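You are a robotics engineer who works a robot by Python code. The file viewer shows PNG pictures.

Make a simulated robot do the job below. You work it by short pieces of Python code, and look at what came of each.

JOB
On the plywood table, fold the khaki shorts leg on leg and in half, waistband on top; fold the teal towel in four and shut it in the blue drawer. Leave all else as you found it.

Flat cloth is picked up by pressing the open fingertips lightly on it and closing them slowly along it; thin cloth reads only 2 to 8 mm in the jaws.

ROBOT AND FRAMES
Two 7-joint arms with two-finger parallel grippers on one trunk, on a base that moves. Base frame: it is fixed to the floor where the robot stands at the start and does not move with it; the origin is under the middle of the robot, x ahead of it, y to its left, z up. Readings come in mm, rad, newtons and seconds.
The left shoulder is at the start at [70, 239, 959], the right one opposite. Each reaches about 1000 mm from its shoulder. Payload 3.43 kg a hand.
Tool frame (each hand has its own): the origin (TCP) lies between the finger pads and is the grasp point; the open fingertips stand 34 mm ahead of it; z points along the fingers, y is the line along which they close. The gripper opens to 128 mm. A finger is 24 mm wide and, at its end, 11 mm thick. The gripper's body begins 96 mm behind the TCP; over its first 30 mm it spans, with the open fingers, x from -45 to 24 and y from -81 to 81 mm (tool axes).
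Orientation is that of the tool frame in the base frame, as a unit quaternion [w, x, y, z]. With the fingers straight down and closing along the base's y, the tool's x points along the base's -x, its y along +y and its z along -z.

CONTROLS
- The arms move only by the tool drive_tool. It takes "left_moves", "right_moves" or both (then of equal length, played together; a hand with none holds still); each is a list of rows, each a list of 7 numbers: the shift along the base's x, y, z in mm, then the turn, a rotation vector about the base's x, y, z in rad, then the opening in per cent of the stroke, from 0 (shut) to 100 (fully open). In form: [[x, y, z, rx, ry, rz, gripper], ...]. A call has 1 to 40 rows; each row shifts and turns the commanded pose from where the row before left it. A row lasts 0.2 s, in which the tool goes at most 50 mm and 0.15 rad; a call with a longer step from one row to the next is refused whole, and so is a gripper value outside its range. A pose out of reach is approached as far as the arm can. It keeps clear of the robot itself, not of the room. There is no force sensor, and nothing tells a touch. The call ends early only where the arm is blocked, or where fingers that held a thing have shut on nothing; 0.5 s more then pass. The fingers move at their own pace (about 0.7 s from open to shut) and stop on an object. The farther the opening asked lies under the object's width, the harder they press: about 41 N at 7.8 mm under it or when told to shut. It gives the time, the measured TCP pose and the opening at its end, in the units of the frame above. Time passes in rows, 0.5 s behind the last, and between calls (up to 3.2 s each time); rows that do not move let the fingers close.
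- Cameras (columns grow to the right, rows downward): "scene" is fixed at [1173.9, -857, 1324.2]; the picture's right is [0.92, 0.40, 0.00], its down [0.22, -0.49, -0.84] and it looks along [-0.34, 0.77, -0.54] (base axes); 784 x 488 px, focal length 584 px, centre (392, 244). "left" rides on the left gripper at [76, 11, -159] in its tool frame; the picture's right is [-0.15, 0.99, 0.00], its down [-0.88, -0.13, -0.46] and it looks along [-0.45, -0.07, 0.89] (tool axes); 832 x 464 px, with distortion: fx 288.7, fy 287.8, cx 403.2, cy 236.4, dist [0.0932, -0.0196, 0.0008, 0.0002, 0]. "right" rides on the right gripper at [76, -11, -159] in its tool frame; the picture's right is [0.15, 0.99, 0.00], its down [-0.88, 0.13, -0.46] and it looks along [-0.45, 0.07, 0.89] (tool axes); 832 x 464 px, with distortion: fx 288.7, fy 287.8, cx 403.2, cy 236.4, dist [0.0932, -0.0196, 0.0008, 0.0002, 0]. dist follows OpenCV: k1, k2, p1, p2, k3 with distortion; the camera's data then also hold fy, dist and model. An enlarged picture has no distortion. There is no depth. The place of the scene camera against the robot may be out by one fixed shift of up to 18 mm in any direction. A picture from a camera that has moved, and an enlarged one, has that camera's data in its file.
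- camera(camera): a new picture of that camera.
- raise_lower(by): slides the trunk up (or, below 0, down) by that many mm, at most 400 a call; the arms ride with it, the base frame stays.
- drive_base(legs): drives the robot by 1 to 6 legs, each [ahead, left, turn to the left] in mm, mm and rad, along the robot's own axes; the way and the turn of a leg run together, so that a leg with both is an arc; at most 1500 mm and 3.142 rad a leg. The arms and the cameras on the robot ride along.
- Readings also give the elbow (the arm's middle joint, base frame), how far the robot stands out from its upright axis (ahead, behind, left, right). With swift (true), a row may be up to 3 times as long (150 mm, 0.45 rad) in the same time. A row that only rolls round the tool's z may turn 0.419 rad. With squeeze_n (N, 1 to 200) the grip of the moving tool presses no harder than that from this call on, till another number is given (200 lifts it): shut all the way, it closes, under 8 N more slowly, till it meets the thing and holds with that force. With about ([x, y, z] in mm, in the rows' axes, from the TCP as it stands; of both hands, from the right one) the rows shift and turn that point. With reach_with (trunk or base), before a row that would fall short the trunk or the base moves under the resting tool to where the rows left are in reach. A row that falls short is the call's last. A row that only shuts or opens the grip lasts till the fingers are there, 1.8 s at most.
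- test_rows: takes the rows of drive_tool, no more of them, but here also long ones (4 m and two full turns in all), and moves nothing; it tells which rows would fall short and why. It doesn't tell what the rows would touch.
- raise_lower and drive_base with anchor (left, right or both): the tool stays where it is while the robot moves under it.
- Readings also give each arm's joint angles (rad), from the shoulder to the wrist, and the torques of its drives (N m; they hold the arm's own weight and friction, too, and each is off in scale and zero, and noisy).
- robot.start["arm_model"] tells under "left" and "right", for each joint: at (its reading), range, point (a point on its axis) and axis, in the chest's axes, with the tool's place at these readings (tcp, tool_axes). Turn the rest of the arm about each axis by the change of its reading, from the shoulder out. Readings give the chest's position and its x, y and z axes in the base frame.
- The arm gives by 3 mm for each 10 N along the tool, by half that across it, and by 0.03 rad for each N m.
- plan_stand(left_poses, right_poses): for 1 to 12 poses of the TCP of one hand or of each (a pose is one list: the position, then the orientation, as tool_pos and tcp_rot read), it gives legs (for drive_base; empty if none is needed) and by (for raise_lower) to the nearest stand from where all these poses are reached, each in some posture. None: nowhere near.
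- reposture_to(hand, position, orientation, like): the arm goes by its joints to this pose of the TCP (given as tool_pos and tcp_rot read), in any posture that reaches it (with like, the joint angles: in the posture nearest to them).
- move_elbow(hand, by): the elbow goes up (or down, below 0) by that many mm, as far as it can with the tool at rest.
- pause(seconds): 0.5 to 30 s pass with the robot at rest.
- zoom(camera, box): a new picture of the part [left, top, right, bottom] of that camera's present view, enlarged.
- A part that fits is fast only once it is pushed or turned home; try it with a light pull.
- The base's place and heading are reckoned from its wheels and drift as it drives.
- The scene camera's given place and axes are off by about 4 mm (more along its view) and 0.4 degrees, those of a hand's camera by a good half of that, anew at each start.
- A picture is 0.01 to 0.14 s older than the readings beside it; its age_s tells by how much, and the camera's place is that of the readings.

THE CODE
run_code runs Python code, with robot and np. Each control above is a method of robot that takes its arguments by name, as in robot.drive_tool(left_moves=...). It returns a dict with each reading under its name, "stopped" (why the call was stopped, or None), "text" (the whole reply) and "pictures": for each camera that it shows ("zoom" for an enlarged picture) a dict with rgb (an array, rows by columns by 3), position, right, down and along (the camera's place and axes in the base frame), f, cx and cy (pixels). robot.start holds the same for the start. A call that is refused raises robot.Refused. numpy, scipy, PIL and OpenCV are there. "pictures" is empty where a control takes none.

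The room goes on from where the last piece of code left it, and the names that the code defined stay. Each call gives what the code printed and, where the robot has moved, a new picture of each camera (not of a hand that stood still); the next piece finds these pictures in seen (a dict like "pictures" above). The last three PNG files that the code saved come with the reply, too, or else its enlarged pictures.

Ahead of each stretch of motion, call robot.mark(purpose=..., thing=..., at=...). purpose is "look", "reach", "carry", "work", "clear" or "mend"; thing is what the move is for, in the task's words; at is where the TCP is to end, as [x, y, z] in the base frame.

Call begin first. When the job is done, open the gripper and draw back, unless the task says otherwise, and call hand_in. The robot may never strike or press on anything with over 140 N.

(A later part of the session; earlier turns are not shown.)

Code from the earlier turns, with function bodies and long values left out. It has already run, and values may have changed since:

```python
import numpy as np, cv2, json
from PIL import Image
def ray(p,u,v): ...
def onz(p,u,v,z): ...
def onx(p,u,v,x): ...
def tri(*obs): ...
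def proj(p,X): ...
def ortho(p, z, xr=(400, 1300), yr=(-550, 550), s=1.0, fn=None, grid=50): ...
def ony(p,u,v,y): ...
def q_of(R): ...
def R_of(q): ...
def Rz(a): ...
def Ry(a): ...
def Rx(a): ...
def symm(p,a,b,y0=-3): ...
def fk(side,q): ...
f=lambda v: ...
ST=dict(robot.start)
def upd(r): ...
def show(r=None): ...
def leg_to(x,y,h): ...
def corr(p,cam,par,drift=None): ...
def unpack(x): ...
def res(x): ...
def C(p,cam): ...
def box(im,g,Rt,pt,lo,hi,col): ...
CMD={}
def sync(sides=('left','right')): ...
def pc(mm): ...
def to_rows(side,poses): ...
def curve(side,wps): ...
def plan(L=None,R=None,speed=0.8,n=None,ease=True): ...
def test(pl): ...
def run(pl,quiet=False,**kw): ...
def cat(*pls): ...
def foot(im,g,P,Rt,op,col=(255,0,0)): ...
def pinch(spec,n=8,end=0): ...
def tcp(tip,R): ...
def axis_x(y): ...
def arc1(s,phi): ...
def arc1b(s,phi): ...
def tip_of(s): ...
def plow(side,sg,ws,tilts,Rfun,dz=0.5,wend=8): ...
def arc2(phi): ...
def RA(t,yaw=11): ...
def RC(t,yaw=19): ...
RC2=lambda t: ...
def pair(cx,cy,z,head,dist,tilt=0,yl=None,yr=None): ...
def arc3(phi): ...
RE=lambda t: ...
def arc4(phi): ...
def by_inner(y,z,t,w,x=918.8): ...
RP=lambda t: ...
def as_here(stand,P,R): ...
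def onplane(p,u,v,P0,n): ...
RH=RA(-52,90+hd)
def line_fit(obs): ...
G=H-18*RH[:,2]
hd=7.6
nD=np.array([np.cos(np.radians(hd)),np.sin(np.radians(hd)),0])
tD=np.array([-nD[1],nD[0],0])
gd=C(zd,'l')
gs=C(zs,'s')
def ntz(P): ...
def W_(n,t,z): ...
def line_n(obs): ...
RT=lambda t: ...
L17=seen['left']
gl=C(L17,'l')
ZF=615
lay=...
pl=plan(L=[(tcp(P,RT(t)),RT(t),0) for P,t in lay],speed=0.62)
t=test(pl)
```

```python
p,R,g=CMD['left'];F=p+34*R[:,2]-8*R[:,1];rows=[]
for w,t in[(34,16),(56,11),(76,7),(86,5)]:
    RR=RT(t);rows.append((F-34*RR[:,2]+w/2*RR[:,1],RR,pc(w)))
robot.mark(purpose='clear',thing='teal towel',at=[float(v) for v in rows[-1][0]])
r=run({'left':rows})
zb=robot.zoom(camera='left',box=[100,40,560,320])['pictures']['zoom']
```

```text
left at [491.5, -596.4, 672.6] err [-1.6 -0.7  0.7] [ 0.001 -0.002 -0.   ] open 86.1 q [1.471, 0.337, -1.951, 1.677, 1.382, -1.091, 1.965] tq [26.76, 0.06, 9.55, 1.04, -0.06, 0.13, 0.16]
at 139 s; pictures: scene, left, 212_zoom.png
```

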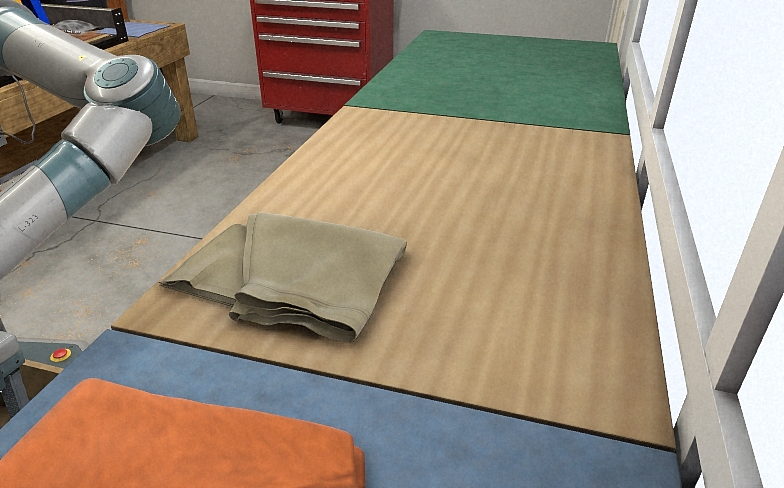

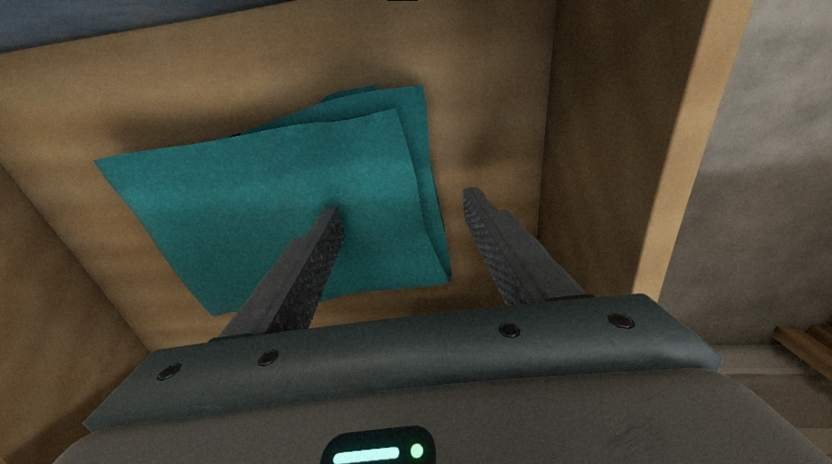

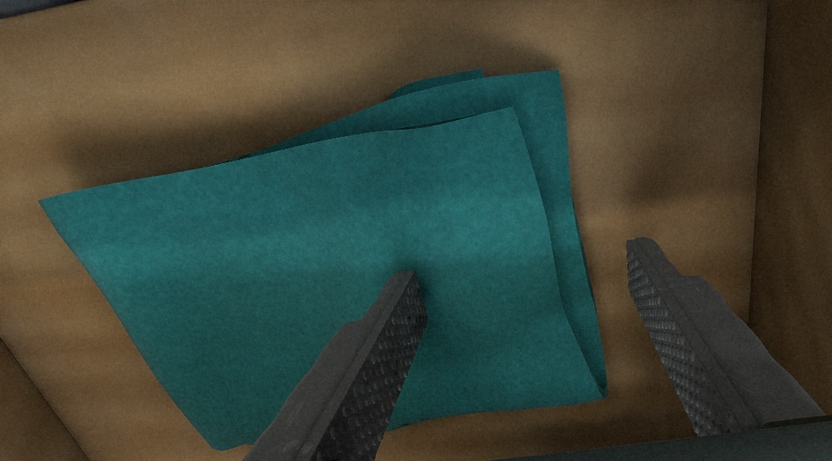

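```python
zT1=zb;L18=seen['left']
pl=plan(L=[(tcp(W_(408,-655,760),RT(5)),RT(5),pc(90)),(tcp(W_(385,-590,850),RT(10)),RT(10),pc(105)),(tcp(W_(330,-400,890),RT(18)),RT(18),100)]);t=test(pl)
robot.mark(purpose='clear',thing='teal towel',at=[float(v) for v in pl['left'][-1][0]])
if 'every row' in t['text']:
    r=run(pl);L19=seen['left'] if False else robot.camera(camera='left')['pictures']['left']
    uv=proj(C(L19,'l'),[W_(410,-750,630)])[0];print(uv)
    zT2=robot.zoom(camera='left',box=[int(max(0,uv[0]-110)),int(max(0,uv[1]-75)),int(uv[0]+110),int(uv[1]+75)])['pictures']['zoom']
```

```text
13 rows: left hand would fall short: row 12, 13 (row 12: joint 4 at its end (1 is at the shoulder); short by 33.0 mm and 0.017 rad; the last pose is in reach with the trunk moved by -150.0 mm; with reach_with the robot looks for a place from which the rows are in reach)
at 139 s; pictures: scene
```

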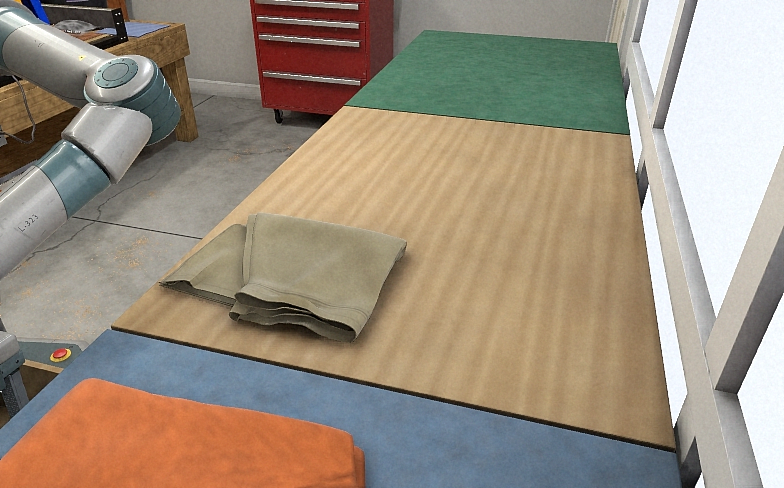

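```python
pl=plan(L=[(tcp(W_(408,-655,760),RT(5)),RT(5),pc(90)),(tcp(W_(415,-595,850),RT(10)),RT(10),pc(105)),(tcp(W_(425,-450,885),RT(15)),RT(15),100)]);t=test(pl)
robot.mark(purpose='clear',thing='teal towel',at=[float(v) for v in pl['left'][-1][0]])
if 'every row' in t['text']:
    r=run(pl);L19=robot.camera(camera='left')['pictures']['left']
    uv=proj(C(L19,'l'),[W_(410,-750,630)])[0];print(uv)
    zT2=robot.zoom(camera='left',box=[int(max(0,uv[0]-90)),int(max(0,uv[1]-65)),int(uv[0]+90),int(uv[1]+65)])['pictures']['zoom']
```

```text
11 rows: every row is in reach
left at [477.8, -380.7, 918.0] err [-1.8  0.4  0.2] [0.    0.004 0.002] open 128.0 q [1.852, 1.026, -1.761, 2.299, 1.648, -1.262, 1.831] tq [17.62, -4.97, 9.84, -2.21, -0.11, 0.37, 0.3]
[269.7424 150.1307]
at 142 s; pictures: scene, left, 219_zoom.png
```

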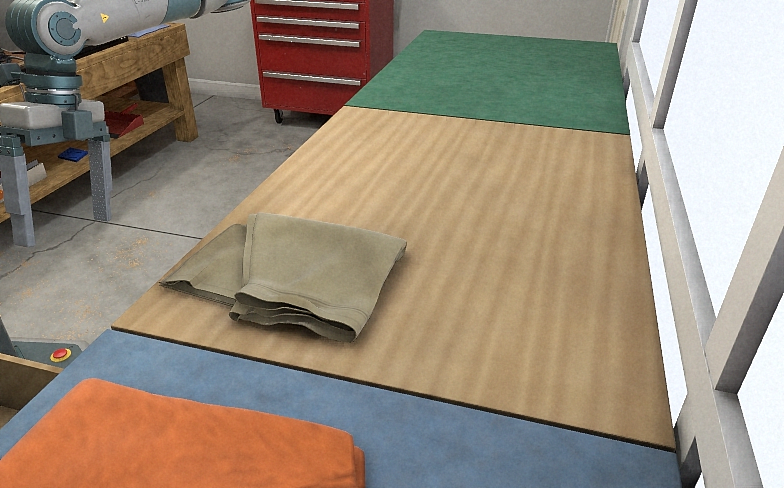

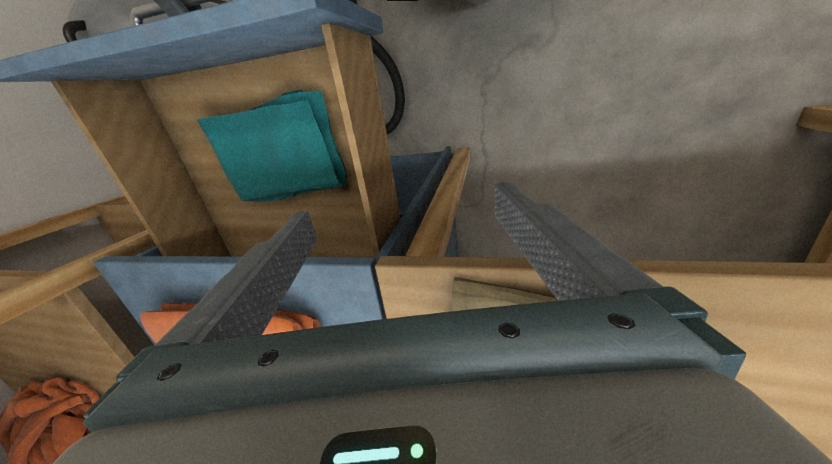

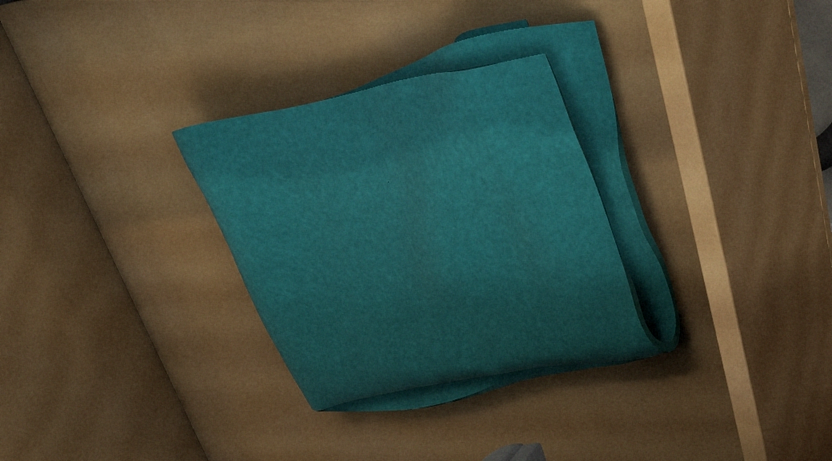

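```python
gA=C(zT1,'l');gB=C(zT2,'l')
for nm,a_,b_ in[('top corner',(512,108),(546,55)),('2nd corner',(558,71),(595,21)),('low piece end',(483,70),(527,20)),('low piece start',(393,95),(457,37)),('U near',(39,200),(173,132)),('U far',(218,450),(314,409)),('far end',(606,398),(678,346))]:
    P,e=tri((gA,*a_),(gB,*b_));print(nm,ntz(P),e)
z3=robot.zoom(camera='left',box=[255,78,345,130])['pictures']['zoom']
z4=robot.zoom(camera='left',box=[230,150,360,215])['pictures']['zoom']
def boost(im): return (255*np.clip(im/255*1.9,0,1)**0.8).astype(np.uint8)
Image.fromarray(boost(z3['rgb'])).save('a.png');Image.fromarray(boost(z4['rgb'])).save('b.png')
Image.fromarray(boost(zT1['rgb'][40:220,200:620])).resize((1050,450),Image.BICUBIC).save('c.png')
```

```text
top corner [ 344.1 -654.1  627.5] [0.8, 0.8]
2nd corner [ 334.3 -635.7  612. ] [0.6, 0.6]
low piece end [ 329.7 -664.   619.1] [0.6, 0.6]
low piece start [ 332.3 -702.1  617.3] [0.2, 0.2]
U near [ 351.  -865.5  632.2] [1.1, 1.1]
U far [ 497.3 -850.1  630.9] [0.3, 0.3]
far end [ 479.  -627.   627.8] [2.8, 2.8]
at 142 s; pictures: a.png, b.png, c.png
```

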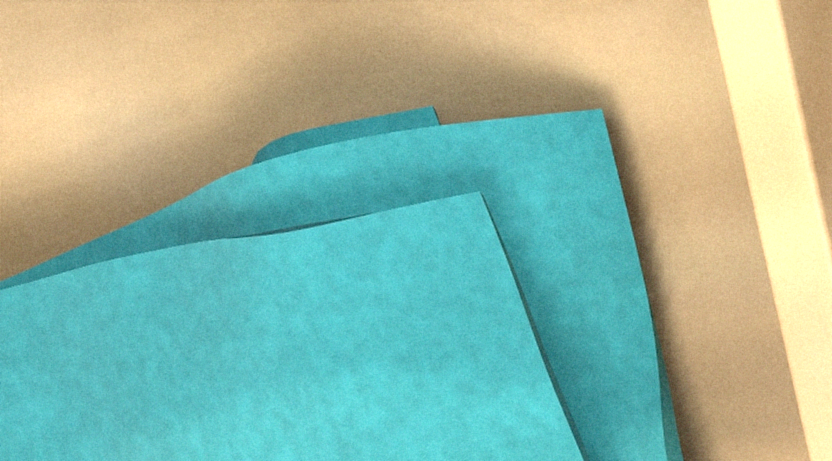

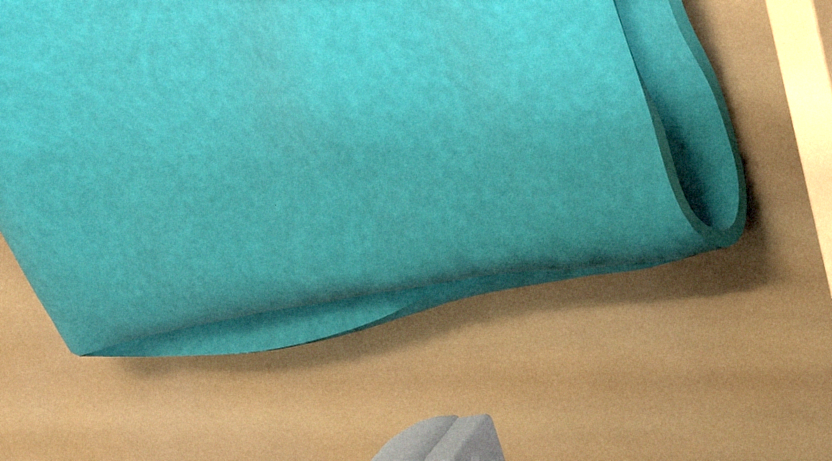

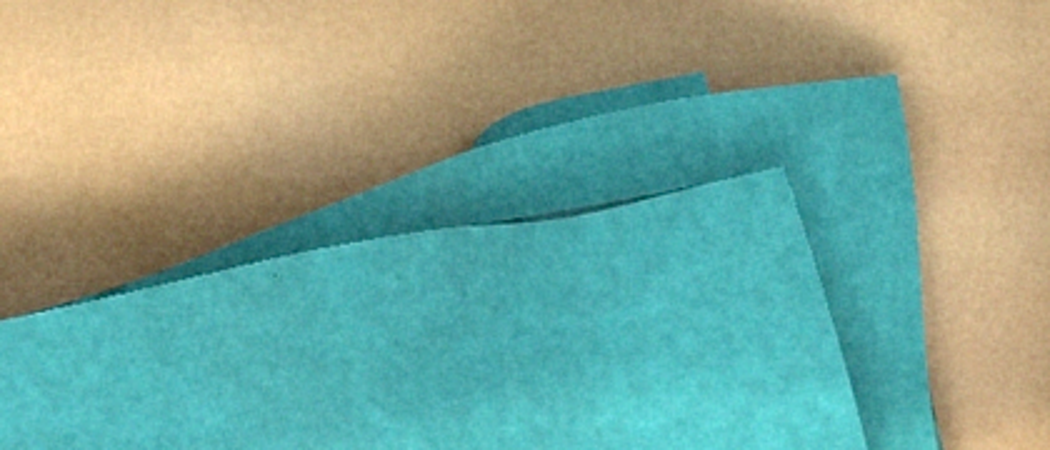

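```python
def match(ptsA,polyB):
    polyB=np.array(polyB,float);dense=np.concatenate([np.linspace(a,b,30) for a,b in zip(polyB,polyB[1:])])
    for a in ptsA:
        best=min(((tri((gA,*a),(gB,*b)),) for b in dense),key=lambda x:x[0][1][0])[0]
        print(a,ntz(best[0]),best[1])
def edge_pts(im,rows,x0,x1):
    g=cv2.GaussianBlur(im[...,1].astype(float),(0,0),1.2);out=[]
    for v,c in zip(rows,x0):
        seg=np.diff(g[v,c-x1:c+x1+1]);out.append((c-x1+int(np.argmin(seg))+0.5,v))
    return out
A=edge_pts(zT1['rgb'],[120,150,180,210,240,270,300,330,360],[516,524,533,541,548,553,558,566,580],9)
B=edge_pts(zT2['rgb'],[60,90,120,150,180,210,240,270,300,325],[548,559,570,582,594,605,615,625,635,645],9)
print(A,B);match(A,B)
```

```text
[(517.5, 120), (527.5, 150), (535.5, 180), (544.5, 210), (550.5, 240), (555.5, 270), (560.5, 300), (571.5, 330), (585.5, 360)] [(547.5, 60), (558.5, 90), (569.5, 120), (581.5, 150), (593.5, 180), (603.5, 210), (614.5, 240), (624.5, 270), (632.5, 300), (640.5, 325)]
(517.5, 120) [ 347.7 -652.2  630.5] [0.0, 0.0]
(527.5, 150) [ 358.6 -649.8  632.3] [0.0, 0.0]
(535.5, 180) [ 370.2 -648.4  632.5] [0.1, 0.1]
(544.5, 210) [ 382.4 -646.3  632.7] [0.1, 0.1]
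(550.5, 240) [ 396.1 -645.7  630.1] [0.1, 0.1]
(555.5, 270) [ 410.5 -645.4  628.5] [0.1, 0.1]
(560.5, 300) [ 426.5 -645.1  625.7] [0.0, 0.0]
(571.5, 330) [ 440.1 -641.4  630.1] [0.1, 0.1]
(585.5, 360) [ 452.  -636.3  638.3] [0.0, 0.0]
at 142 s; pictures: none, as the robot has not moved
```

```python
ds=[262,248,226,198,168,138,108,80,55,34,18,8,2,-2]
pl={'right':[(G-d*nD,RH,0) for d in ds]};t=test(pl)
robot.mark(purpose='work',thing='blue drawer',at=[float(v) for v in G])
if 'every row' in t['text']:
    r=run(pl)
    zc1=robot.zoom(camera='left',box=[60,130,480,330])['pictures']['zoom']
```

```text
14 rows: every row is in reach
right at [570.7, -697.9, 685.7] err [-4.1  0.3  0.1] [0.003 0.003 0.009] open 11.7 q [0.522, 0.297, -0.735, 1.724, -2.77, 1.016, -1.309] tq [19.89, 0.51, 5.58, 5.02, -0.34, -1.68, 0.04]
at 145 s; pictures: scene, right, 225_zoom.png
```

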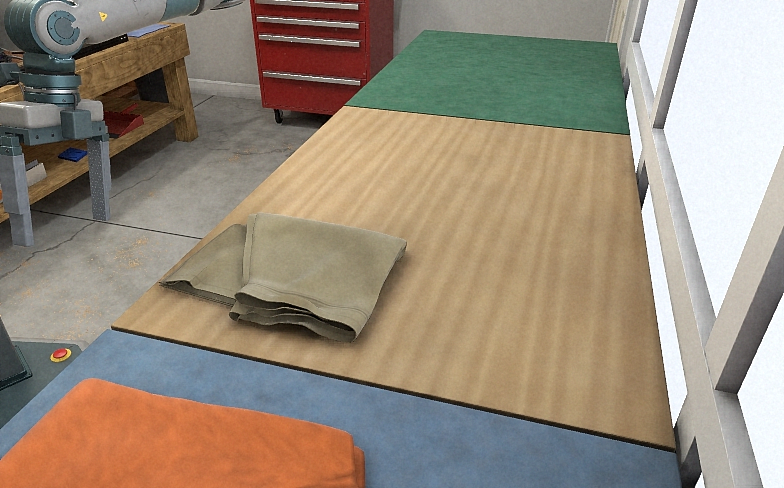

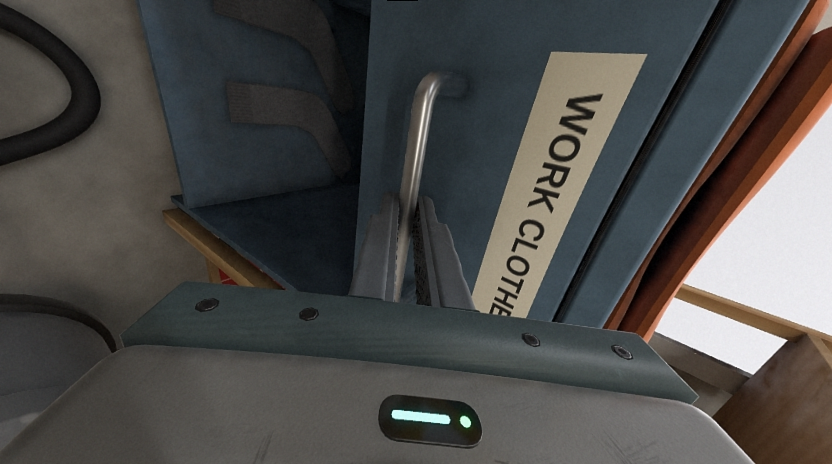

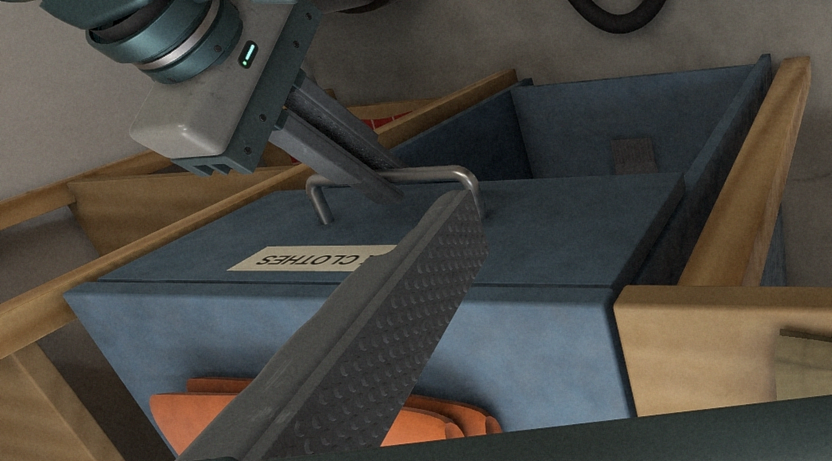

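```python
a={'right':[(G-0.5*nD,RH,pc(26)),(G-1.5*nD,RH,pc(36))]}
sv=dict(CMD);CMD['right']=a['right'][-1]
b=plan(R=[(G-45*RH[:,2],RH,pc(40)),(G-110*RH[:,2]-15*nD+[0,0,10],RH,pc(75)),(G-170*RH[:,2]-25*nD+[0,0,45],RH,100)],n=7);CMD.update(sv)
pl=cat(a,b);t=test(pl)
robot.mark(purpose='clear',thing='blue drawer',at=[float(v) for v in pl['right'][-1][0]])
if 'every row' in t['text']:
    r=run(pl);show()
    zc2=robot.zoom(camera='left',box=[60,130,480,330])['pictures']['zoom']
    zs=robot.zoom(camera='scene',box=[130,170,450,370])['pictures']['zoom']
```

```text
9 rows: every row is in reach
right at [414.1, -718.7, 835.5] err [-1.1  0.3  0.2] [-0.002 -0.003  0.004] open 127.8 q [0.492, 0.531, -0.595, 2.382, -2.627, 1.475, -1.122] tq [13.84, 5.18, 5.53, 2.97, -0.1, -0.84, 0.01]
left [478.1, -381.7, 918.5] [0.007, -0.067, 0.989, -0.13] open 128.0 q [1.88, 1.021, -1.791, 2.299, 1.655, -1.246, 1.833] tq [17.08, -4.97, 9.36, -1.35, -0.08, 0.4, 0.21] elb [473.0, 17.0, 1168.0]
right [414.1, -718.7, 835.5] [0.29, 0.591, 0.676, 0.33] open 127.8 q [0.492, 0.531, -0.595, 2.382, -2.627, 1.475, -1.122] tq [13.84, 5.18, 5.53, 2.97, -0.1, -0.84, 0.01] elb [10.0, -903.0, 778.0]
base [-56.7, -384.0, -0.431] chest [-51.3, -389.3, 1098.0] t 147.4
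at 147 s; pictures: scene, right, 229_zoom.png, 230_zoom.png
```

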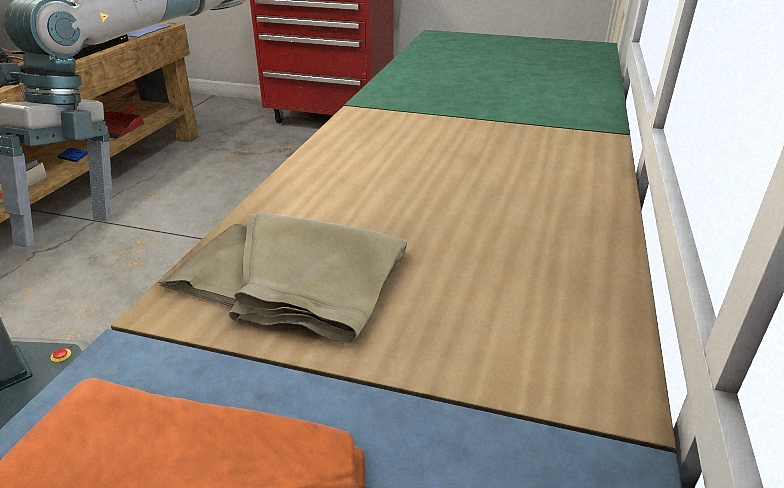

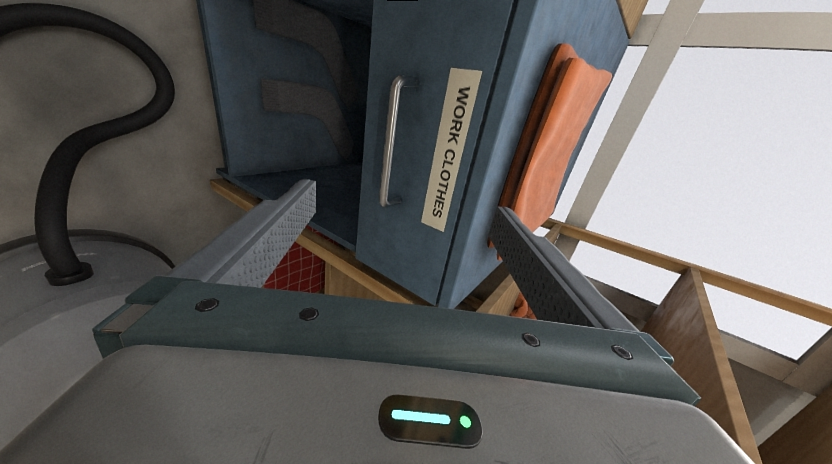

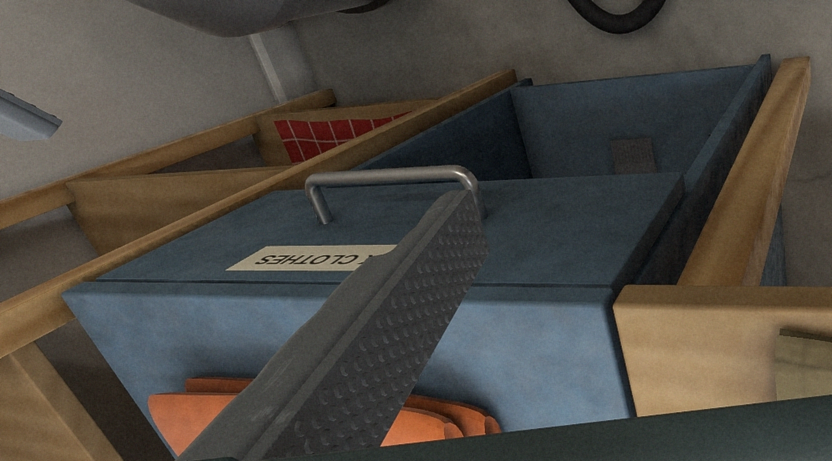

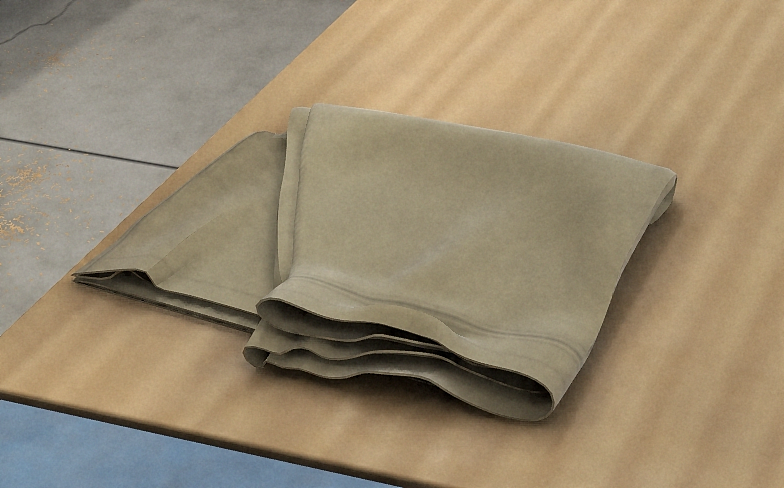

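Request:
hand_in()

```text
Handed in.
```

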